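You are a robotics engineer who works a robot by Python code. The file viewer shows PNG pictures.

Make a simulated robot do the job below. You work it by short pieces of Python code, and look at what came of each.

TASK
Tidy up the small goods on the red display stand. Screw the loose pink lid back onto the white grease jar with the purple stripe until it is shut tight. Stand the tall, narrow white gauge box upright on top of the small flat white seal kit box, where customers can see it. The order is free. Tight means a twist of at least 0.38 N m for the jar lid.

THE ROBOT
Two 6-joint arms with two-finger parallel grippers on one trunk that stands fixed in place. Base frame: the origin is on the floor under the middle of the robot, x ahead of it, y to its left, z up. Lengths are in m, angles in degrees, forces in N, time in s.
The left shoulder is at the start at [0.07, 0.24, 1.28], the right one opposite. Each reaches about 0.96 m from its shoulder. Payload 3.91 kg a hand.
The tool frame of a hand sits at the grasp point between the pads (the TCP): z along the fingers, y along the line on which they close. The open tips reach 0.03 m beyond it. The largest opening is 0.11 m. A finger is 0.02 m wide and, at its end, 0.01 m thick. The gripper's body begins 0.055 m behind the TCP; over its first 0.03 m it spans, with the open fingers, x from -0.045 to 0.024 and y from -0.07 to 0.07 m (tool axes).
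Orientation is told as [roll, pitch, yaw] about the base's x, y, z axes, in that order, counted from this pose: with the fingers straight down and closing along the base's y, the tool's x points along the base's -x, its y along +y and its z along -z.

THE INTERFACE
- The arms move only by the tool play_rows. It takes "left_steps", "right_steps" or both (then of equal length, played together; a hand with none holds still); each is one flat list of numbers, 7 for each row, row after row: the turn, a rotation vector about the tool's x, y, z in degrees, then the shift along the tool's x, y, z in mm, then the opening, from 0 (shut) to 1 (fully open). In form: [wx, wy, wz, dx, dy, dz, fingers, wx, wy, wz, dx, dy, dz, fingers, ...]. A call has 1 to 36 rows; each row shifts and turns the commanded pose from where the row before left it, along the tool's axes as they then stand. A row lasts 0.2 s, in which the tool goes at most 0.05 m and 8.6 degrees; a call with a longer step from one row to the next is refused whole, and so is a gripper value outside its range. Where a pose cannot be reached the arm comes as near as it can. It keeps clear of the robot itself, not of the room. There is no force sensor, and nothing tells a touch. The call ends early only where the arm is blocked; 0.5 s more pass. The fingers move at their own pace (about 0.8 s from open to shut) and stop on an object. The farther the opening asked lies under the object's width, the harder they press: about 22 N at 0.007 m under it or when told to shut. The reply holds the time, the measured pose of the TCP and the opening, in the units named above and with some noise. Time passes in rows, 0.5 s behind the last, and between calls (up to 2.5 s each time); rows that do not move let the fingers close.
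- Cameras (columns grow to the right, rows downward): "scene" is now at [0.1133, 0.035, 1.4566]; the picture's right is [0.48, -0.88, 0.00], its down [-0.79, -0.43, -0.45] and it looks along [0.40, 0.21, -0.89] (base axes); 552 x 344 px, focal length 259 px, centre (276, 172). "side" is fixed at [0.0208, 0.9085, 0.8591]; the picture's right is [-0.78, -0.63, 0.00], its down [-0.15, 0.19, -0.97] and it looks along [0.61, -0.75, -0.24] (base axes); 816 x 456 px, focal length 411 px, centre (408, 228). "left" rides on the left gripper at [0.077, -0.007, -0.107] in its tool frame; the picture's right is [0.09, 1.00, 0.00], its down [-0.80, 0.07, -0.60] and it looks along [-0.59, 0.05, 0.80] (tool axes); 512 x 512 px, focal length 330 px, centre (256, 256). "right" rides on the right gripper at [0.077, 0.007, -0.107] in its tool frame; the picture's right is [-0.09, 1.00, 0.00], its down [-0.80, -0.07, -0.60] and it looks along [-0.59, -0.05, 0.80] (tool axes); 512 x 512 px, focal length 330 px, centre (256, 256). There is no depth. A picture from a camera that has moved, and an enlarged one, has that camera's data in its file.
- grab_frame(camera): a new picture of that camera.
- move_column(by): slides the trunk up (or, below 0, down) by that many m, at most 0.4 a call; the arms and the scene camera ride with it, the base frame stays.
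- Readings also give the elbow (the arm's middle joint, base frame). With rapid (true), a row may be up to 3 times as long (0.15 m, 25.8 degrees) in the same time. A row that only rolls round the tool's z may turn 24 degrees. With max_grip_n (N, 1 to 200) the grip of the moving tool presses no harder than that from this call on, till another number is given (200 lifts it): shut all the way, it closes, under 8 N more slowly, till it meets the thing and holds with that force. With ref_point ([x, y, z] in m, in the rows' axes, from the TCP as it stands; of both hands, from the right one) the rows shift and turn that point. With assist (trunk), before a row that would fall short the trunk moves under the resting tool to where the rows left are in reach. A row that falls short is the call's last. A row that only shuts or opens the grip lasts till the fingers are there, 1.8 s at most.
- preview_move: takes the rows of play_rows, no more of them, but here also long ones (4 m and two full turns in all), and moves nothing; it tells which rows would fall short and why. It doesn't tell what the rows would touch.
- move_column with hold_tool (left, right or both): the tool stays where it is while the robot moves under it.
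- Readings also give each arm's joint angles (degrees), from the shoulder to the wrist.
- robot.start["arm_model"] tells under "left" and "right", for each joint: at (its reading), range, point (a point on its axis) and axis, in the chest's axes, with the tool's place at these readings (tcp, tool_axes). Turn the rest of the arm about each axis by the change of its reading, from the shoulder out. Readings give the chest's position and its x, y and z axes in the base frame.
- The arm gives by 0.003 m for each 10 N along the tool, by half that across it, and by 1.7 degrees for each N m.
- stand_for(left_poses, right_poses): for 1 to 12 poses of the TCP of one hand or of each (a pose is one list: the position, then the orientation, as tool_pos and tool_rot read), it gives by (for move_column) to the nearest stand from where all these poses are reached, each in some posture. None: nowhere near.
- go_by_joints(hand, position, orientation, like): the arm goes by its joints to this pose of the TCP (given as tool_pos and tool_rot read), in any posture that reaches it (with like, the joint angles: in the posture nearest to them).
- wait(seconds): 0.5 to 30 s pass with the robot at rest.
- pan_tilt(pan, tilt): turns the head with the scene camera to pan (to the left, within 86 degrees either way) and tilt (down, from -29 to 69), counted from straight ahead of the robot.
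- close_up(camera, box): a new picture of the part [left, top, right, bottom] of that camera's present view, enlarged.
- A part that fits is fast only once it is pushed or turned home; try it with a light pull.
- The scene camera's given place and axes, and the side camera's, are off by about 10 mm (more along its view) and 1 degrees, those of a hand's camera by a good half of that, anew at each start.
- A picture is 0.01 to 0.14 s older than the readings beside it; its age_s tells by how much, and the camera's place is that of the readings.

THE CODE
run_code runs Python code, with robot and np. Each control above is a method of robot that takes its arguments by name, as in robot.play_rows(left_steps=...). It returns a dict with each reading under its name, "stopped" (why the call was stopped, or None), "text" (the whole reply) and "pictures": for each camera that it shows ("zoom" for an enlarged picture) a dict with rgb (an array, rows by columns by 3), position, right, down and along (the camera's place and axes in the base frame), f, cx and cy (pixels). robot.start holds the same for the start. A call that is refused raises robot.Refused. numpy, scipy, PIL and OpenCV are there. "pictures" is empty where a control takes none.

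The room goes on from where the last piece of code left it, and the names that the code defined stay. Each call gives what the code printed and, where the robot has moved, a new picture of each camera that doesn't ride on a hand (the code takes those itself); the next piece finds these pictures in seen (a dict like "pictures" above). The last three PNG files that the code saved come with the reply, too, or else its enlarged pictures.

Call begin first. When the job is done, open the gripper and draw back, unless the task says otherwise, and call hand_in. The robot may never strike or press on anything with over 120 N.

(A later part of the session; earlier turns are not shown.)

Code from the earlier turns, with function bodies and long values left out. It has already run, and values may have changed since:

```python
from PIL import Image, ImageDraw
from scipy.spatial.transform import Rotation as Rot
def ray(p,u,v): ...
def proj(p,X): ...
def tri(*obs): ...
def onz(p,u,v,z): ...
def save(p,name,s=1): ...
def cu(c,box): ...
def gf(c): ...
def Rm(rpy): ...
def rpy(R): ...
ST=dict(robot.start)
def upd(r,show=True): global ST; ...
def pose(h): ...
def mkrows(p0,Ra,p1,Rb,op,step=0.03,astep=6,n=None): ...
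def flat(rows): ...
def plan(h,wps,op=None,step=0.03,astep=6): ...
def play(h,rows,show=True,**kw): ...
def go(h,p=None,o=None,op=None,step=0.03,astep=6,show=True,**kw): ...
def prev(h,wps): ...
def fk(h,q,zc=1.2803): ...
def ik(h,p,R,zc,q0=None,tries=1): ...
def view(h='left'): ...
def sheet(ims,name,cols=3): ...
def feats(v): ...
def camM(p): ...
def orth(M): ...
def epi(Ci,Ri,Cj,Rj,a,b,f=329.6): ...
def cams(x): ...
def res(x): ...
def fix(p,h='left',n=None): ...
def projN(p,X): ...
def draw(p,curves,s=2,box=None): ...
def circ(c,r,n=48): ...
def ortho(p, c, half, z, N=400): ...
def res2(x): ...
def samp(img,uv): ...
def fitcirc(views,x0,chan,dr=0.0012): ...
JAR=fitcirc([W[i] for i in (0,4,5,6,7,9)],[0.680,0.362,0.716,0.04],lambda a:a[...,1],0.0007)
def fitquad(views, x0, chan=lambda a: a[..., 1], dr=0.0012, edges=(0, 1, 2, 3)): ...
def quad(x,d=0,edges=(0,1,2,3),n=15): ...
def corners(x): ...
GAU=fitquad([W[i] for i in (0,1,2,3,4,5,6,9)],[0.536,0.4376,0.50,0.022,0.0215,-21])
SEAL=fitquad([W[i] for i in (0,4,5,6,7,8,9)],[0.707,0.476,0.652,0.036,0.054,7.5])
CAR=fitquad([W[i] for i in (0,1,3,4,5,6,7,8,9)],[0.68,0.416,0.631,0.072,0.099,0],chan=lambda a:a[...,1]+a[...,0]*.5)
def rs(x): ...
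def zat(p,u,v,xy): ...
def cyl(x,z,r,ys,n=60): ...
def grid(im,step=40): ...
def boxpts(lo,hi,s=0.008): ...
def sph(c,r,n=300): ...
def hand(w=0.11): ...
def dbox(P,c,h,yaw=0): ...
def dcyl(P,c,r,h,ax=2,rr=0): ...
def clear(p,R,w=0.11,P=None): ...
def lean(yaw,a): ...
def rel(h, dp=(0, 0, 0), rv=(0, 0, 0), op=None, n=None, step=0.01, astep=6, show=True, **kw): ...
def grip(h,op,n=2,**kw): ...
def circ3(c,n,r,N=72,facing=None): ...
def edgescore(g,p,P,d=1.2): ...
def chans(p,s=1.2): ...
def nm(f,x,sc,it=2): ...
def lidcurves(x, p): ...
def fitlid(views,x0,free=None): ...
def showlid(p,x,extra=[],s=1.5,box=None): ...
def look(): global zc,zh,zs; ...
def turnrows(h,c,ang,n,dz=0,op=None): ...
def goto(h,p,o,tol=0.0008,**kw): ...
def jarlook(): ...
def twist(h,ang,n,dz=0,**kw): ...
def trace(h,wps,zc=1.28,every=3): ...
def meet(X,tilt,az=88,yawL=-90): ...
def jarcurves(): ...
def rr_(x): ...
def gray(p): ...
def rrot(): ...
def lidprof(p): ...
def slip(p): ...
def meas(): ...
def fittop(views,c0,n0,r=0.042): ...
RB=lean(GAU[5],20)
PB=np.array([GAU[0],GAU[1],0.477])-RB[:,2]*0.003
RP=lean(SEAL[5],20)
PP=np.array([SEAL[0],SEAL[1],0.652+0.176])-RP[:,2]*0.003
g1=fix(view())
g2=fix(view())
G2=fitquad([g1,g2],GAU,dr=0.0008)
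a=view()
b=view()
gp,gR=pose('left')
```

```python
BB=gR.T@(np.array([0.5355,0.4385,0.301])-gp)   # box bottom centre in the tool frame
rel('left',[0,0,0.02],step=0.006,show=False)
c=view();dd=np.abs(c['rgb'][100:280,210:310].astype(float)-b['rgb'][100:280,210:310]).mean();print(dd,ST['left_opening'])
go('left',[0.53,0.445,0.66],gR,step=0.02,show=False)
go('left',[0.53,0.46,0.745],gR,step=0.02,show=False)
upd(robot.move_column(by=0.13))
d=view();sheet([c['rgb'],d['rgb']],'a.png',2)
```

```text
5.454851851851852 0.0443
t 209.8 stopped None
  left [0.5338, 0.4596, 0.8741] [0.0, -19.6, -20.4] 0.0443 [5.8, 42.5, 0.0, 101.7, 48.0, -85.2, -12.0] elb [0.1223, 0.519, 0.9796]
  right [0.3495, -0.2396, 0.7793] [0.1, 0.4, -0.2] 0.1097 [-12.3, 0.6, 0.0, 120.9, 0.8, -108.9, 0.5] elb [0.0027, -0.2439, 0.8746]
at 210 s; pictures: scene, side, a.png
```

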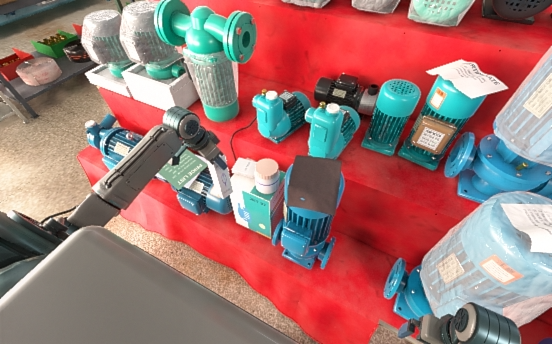

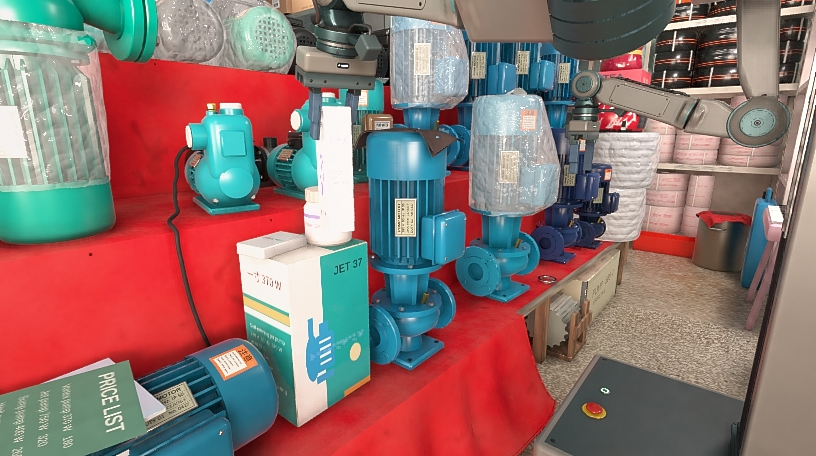

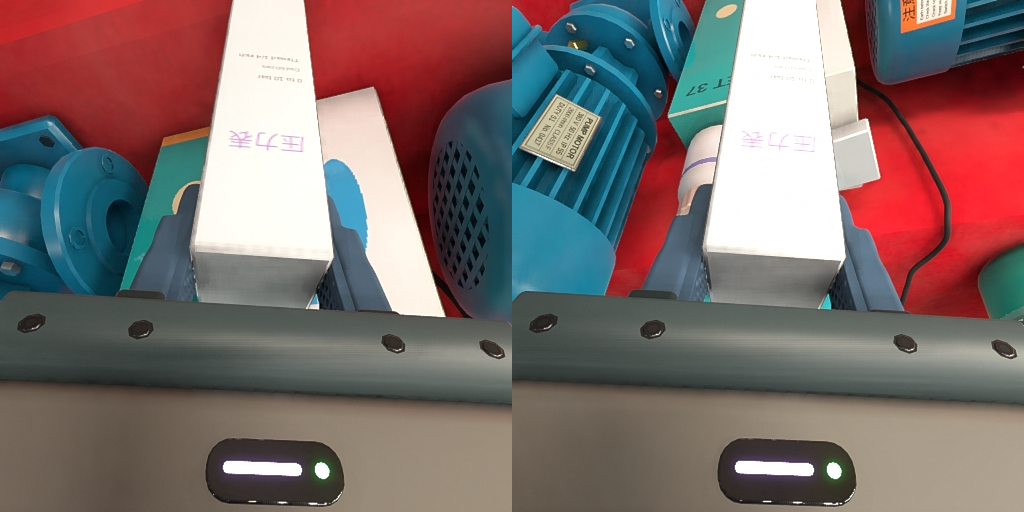

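```python
print('flange',tri((seen['scene'],244,38),(fix(seen['side'],'side'),140,12)))
RP=Rot.from_euler('z',SEAL[5]-GAU[5],degrees=True).as_matrix()@gR
TGT=np.array([SEAL[0],SEAL[1]-0.002,SEAL[2]]);PP=TGT-RP@BB;print(PP,rpy(RP))
play('left',plan('left',[([0.58,0.474,0.872],RP),(PP+[0,0,0.04],RP)],step=0.015,astep=4),show=False)
goto('left',PP+[0,0,0.012],RP,step=0.008)
zs=fix(cu('side',[200,110,380,280]),'side');zc=cu('scene',[200,125,300,205]);v=fix(view())
tp,tR=pose('left');bb=tp+tR@BB;print(bb)
cur=[quad(SEAL),quad([*bb,0.0225,0.0225,SEAL[5]])]
Image.fromarray(draw(zs,cur,2)).save('a.png');save(zc,'b.png',1.5);Image.fromarray(draw(v,cur,1.5,[0,0,512,340])).save('c.png')
```

```text
flange (array([0.9134, 0.5849, 1.0722]), [array([0.5, 0.9]), array([-1.4, -1.8])])
[0.7063 0.4739 0.8308] [  0.1    -19.5      8.5288]
left at [0.7066, 0.4729, 0.8436] [0.4, -19.6, 8.5] 0.0443 [32.5, 23.1, 0.0, 67.4, 19.5, -81.7, -0.3] None
[0.7072 0.4745 0.6647]
at 215 s; pictures: scene, side, a.png, b.png, c.png
```

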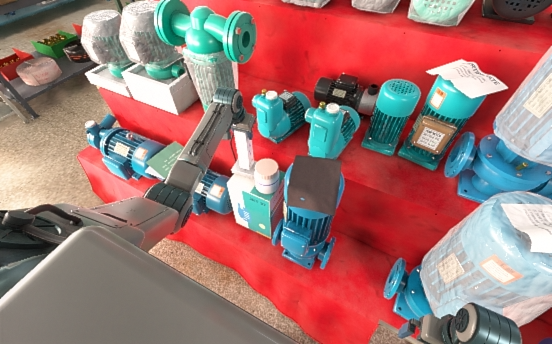

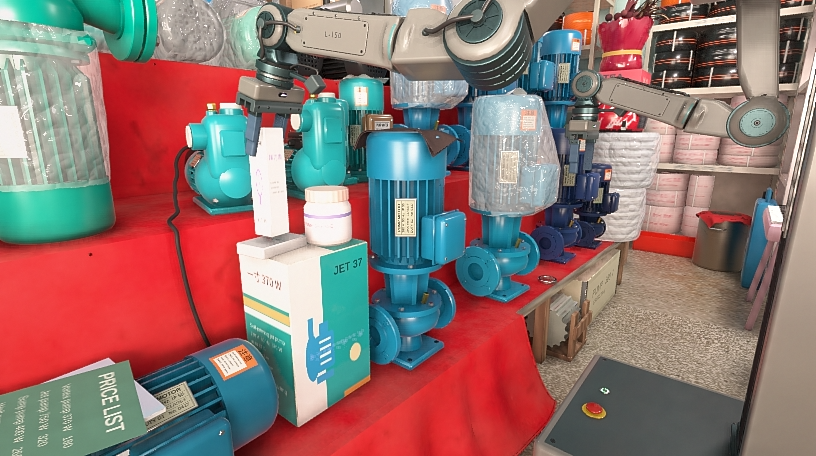

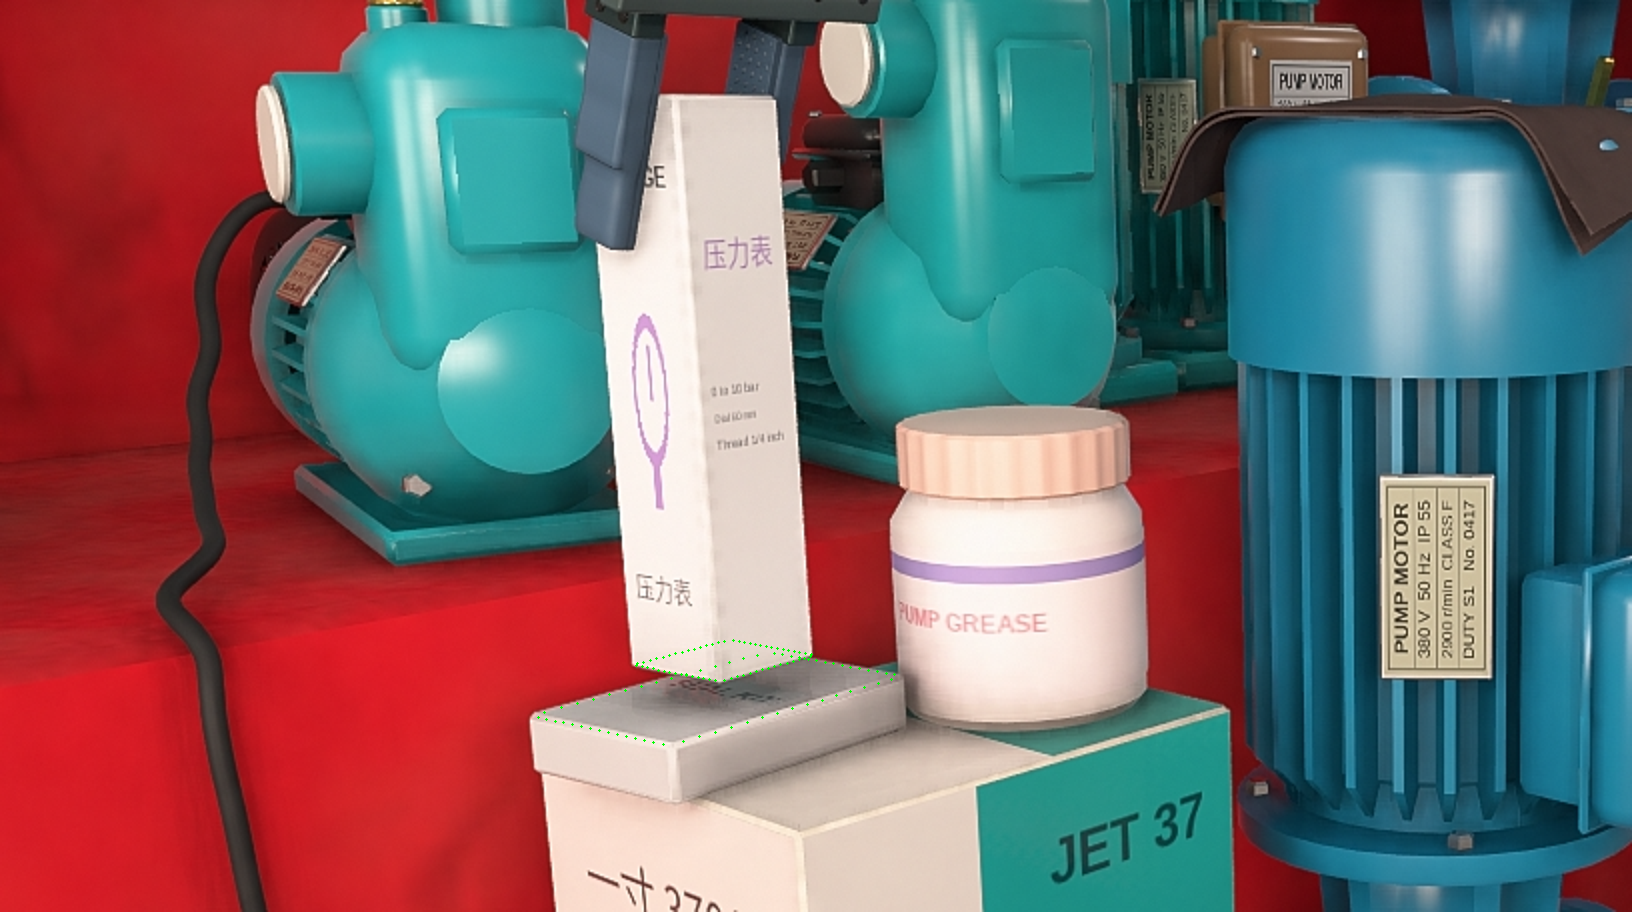

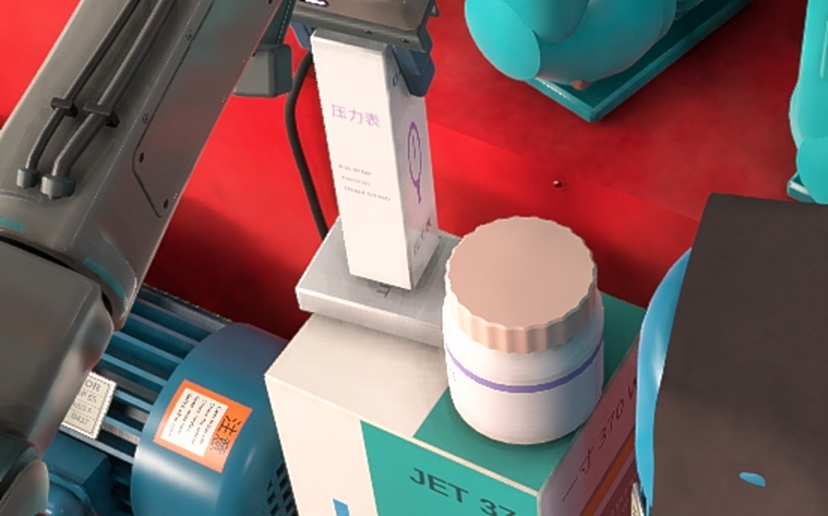

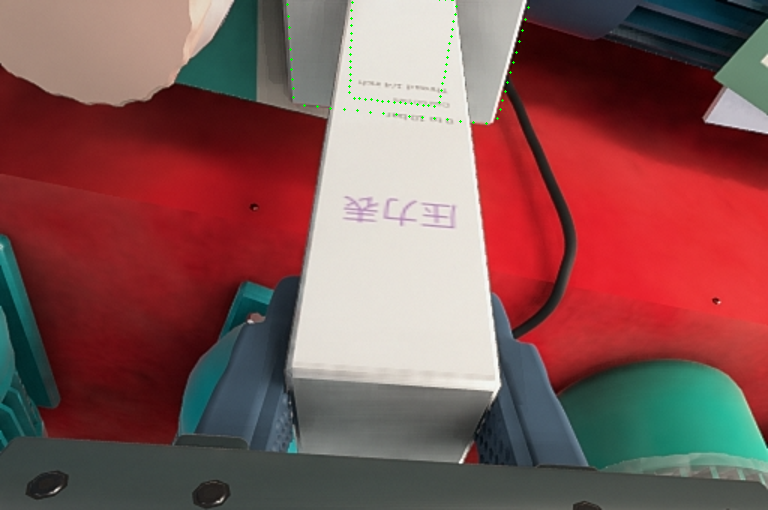

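```python
rel('left',[0,0.001,-0.009],n=3,show=False);print(ST['left_tool_pos'],ST['left_tool_rot'])
ims=[cu('side',[235,215,315,265])['rgb']]
for k in range(3):
    rel('left',[0,0,-0.0017],n=1,show=False);upd(robot.wait(seconds=0.5),False);print(ST['left_tool_pos'],ST['left_tool_rot'],ST['left_opening'])
    ims.append(cu('side',[235,215,315,265])['rgb'])
sheet(ims,'a.png',2)
```

```text
[0.7074, 0.474, 0.8344] [0.4, -19.6, 8.5]
[0.7065, 0.4739, 0.8317] [0.3, -19.6, 8.6] 0.0443
[0.7059, 0.4738, 0.8314] [0.3, -19.8, 8.7] 0.0443
[0.7058, 0.4739, 0.8312] [0.3, -19.7, 8.6] 0.0443
at 219 s; pictures: scene, side, a.png
```

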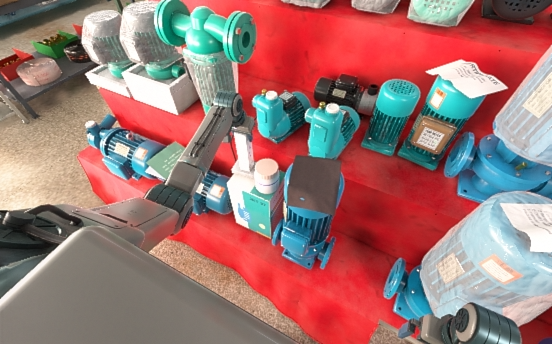

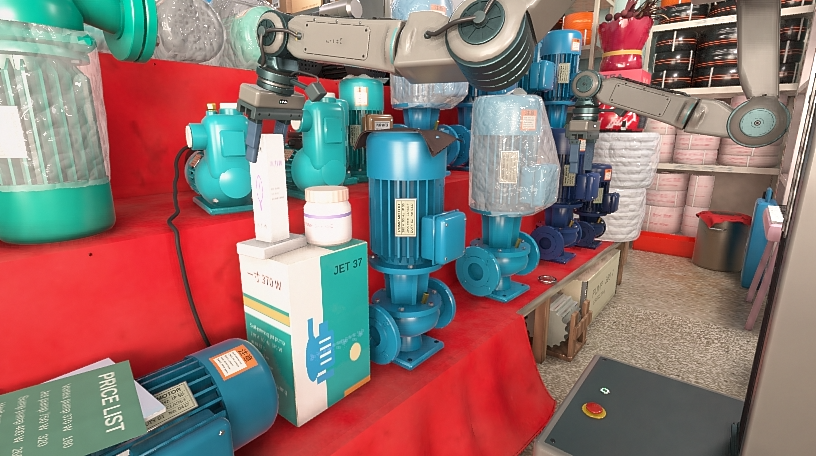

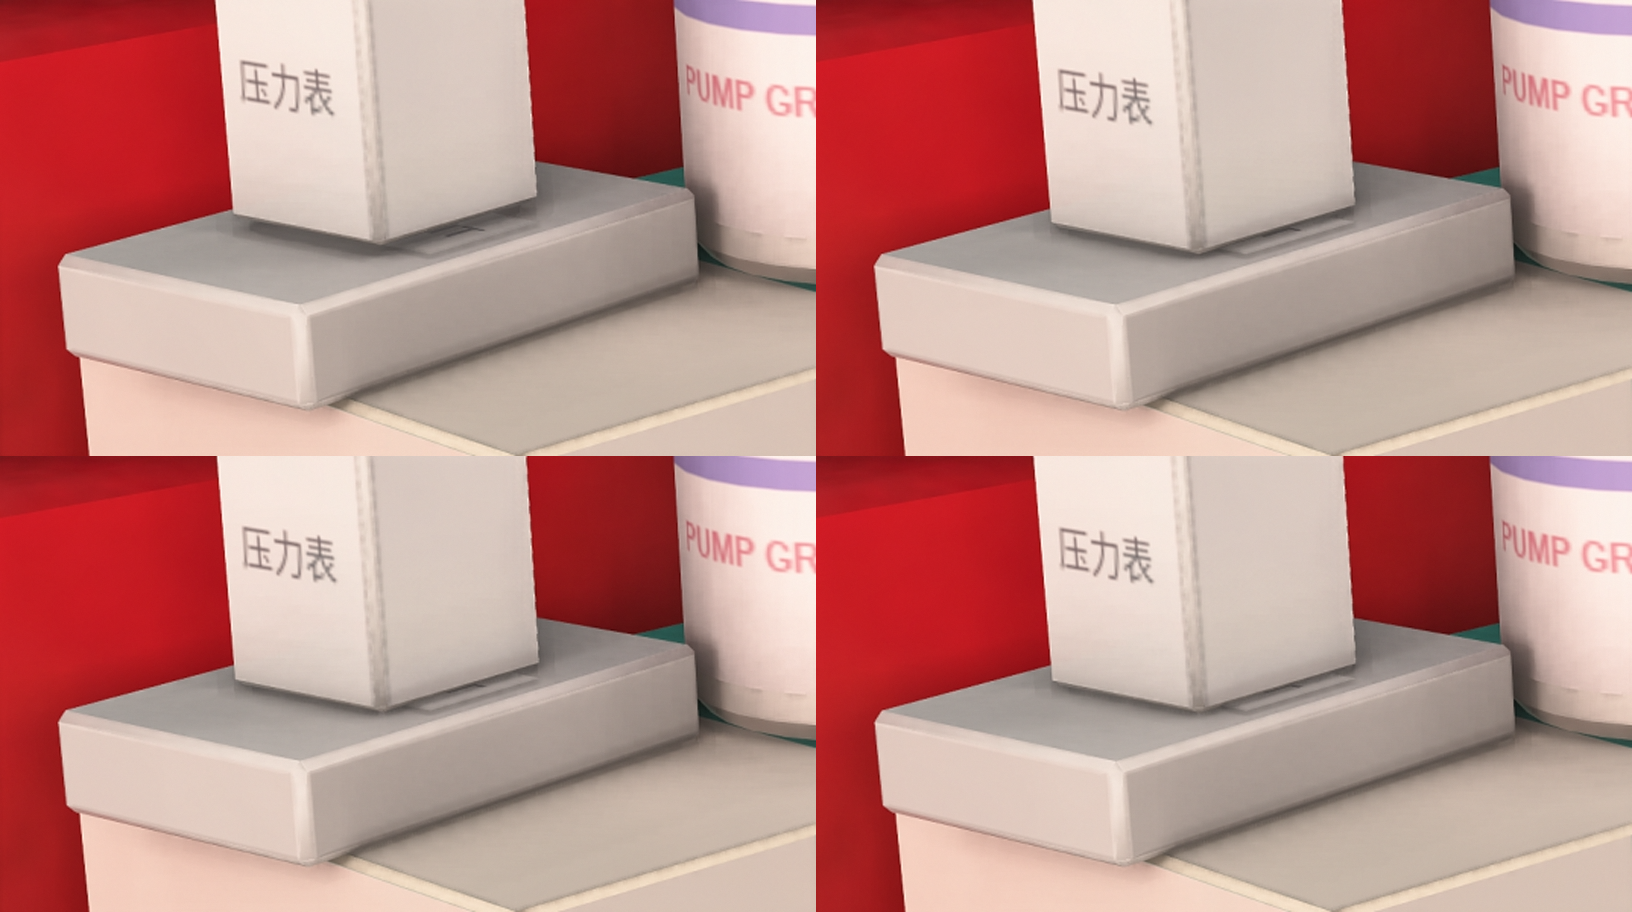

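```python
rel('left',[0,0,0.0015],n=1,show=False)
grip('left',0.5,2,show=False);grip('left',0.85,2)
a=view()
play('left',[[0,0,0,0,0,-10,0.85]]*8,show=False)
b=view()
play('left',plan('left',[([0.56,0.46,0.91],None),([0.42,0.44,0.90],[0,-20,0])],op=1.0,step=0.02))
upd(robot.wait(seconds=3),False)
c=fix(view());sheet([a['rgb'],b['rgb'],c['rgb']],'a.png',3)
zs=fix(cu('side',[200,110,380,280]),'side')
Image.fromarray(draw(zs,[quad(SEAL),quad(CAR),circ(JAR+[0,0,0.024,0],0.042),quad([*TGT[:2],0.851,0.0225,0.0225,SEAL[5]])],1.8)).save('b.png')
save(cu('scene',[200,115,310,215]),'c.png',1.5)
```

```text
t 221.8 stopped None
  left [0.704, 0.4739, 0.8307] [-0.3, -19.6, 8.7] 0.0934 [32.1, 23.0, 0.0, 65.9, 19.9, -79.8, -0.6] elb [0.2887, 0.4008, 0.9696]
  right [0.3511, -0.2407, 0.7804] [0.3, 0.4, -0.1] 0.1097 [-12.3, 0.6, 0.0, 121.1, 0.9, -109.0, 0.6] elb [0.003, -0.2442, 0.8767]
t 227.3 stopped None
  left [0.4209, 0.4413, 0.9016] [0.2, -20.1, -0.4] 0.1103 [-17.3, 62.5, 0.0, 123.9, 47.4, -72.5, 30.9] elb [0.0308, 0.6044, 1.0919]
  right [0.3512, -0.2407, 0.7803] [0.3, 0.4, -0.1] 0.1097 [-12.2, 0.7, 0.0, 120.9, 1.0, -109.0, 0.6] elb [0.0032, -0.2465, 0.8758]
at 230 s; pictures: scene, side, a.png, b.png, c.png
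```

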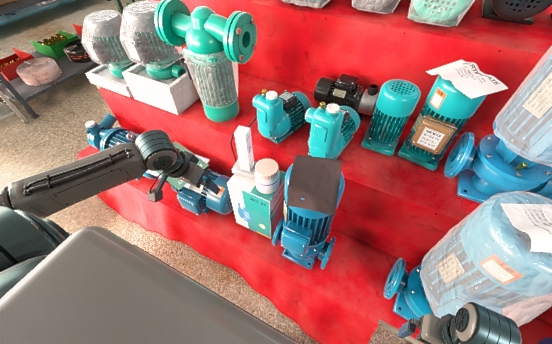

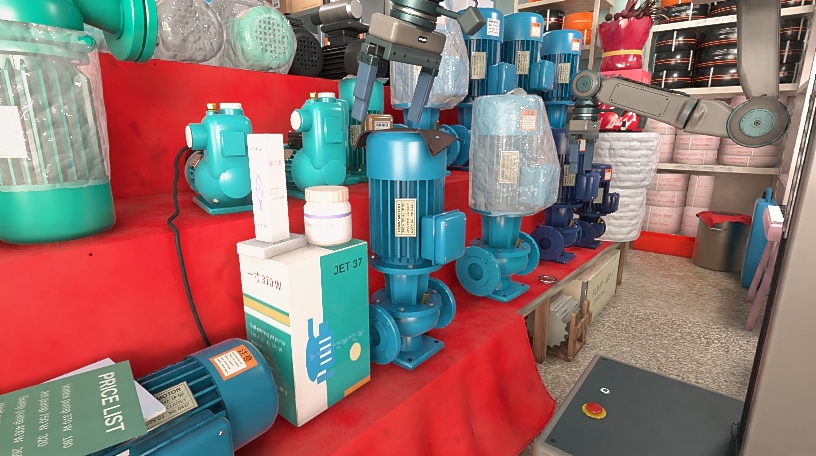

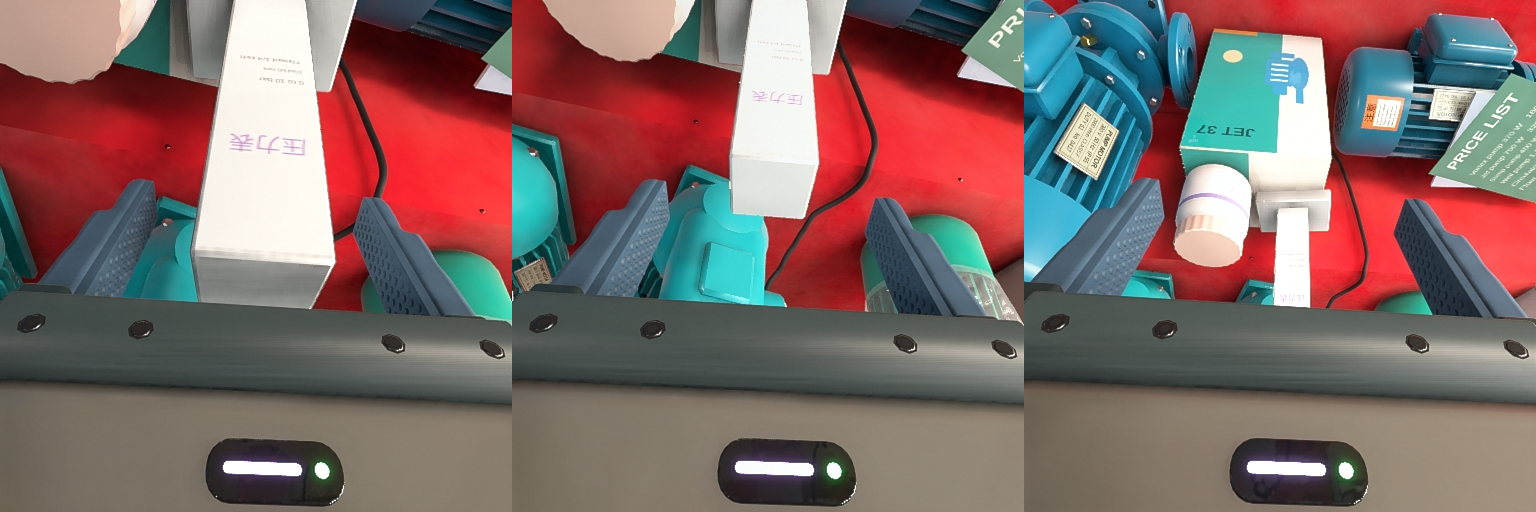

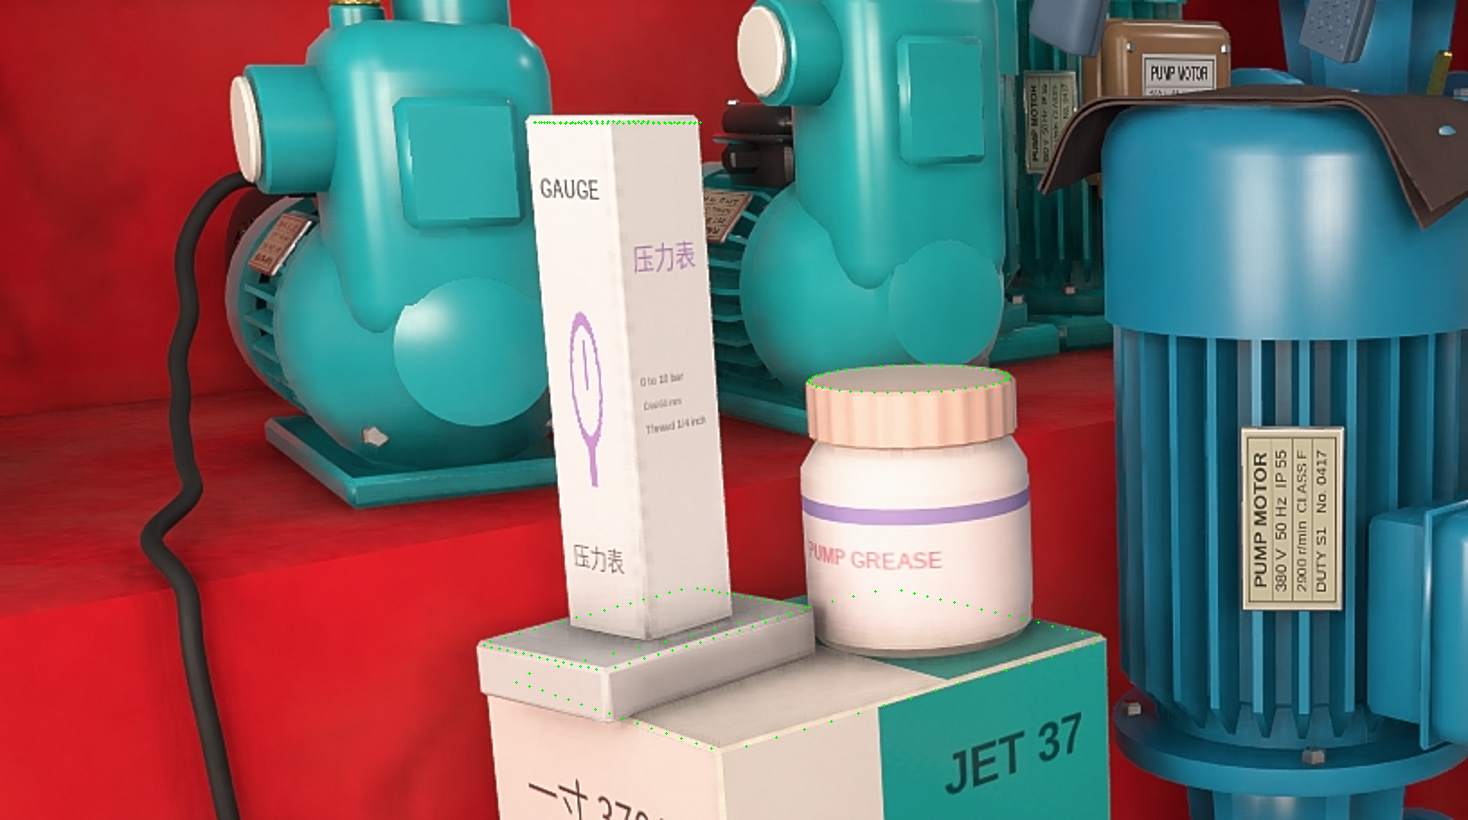

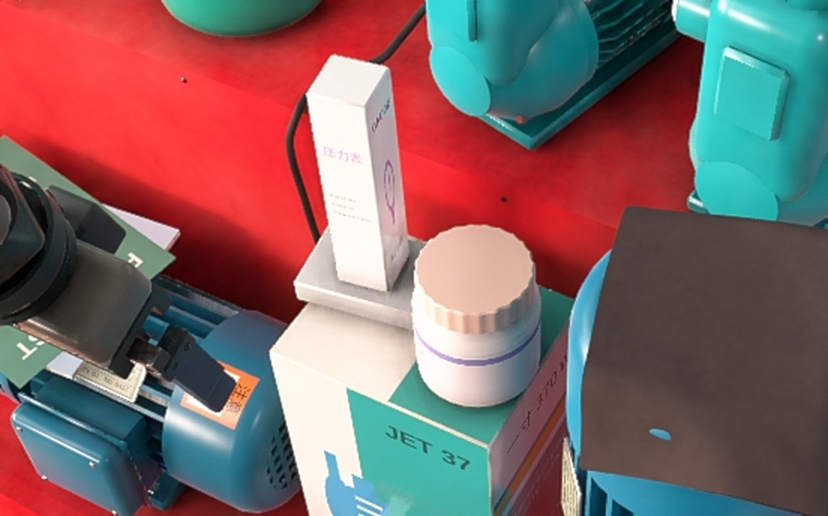

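Request:
hand_in()

```text
Handed in.
```

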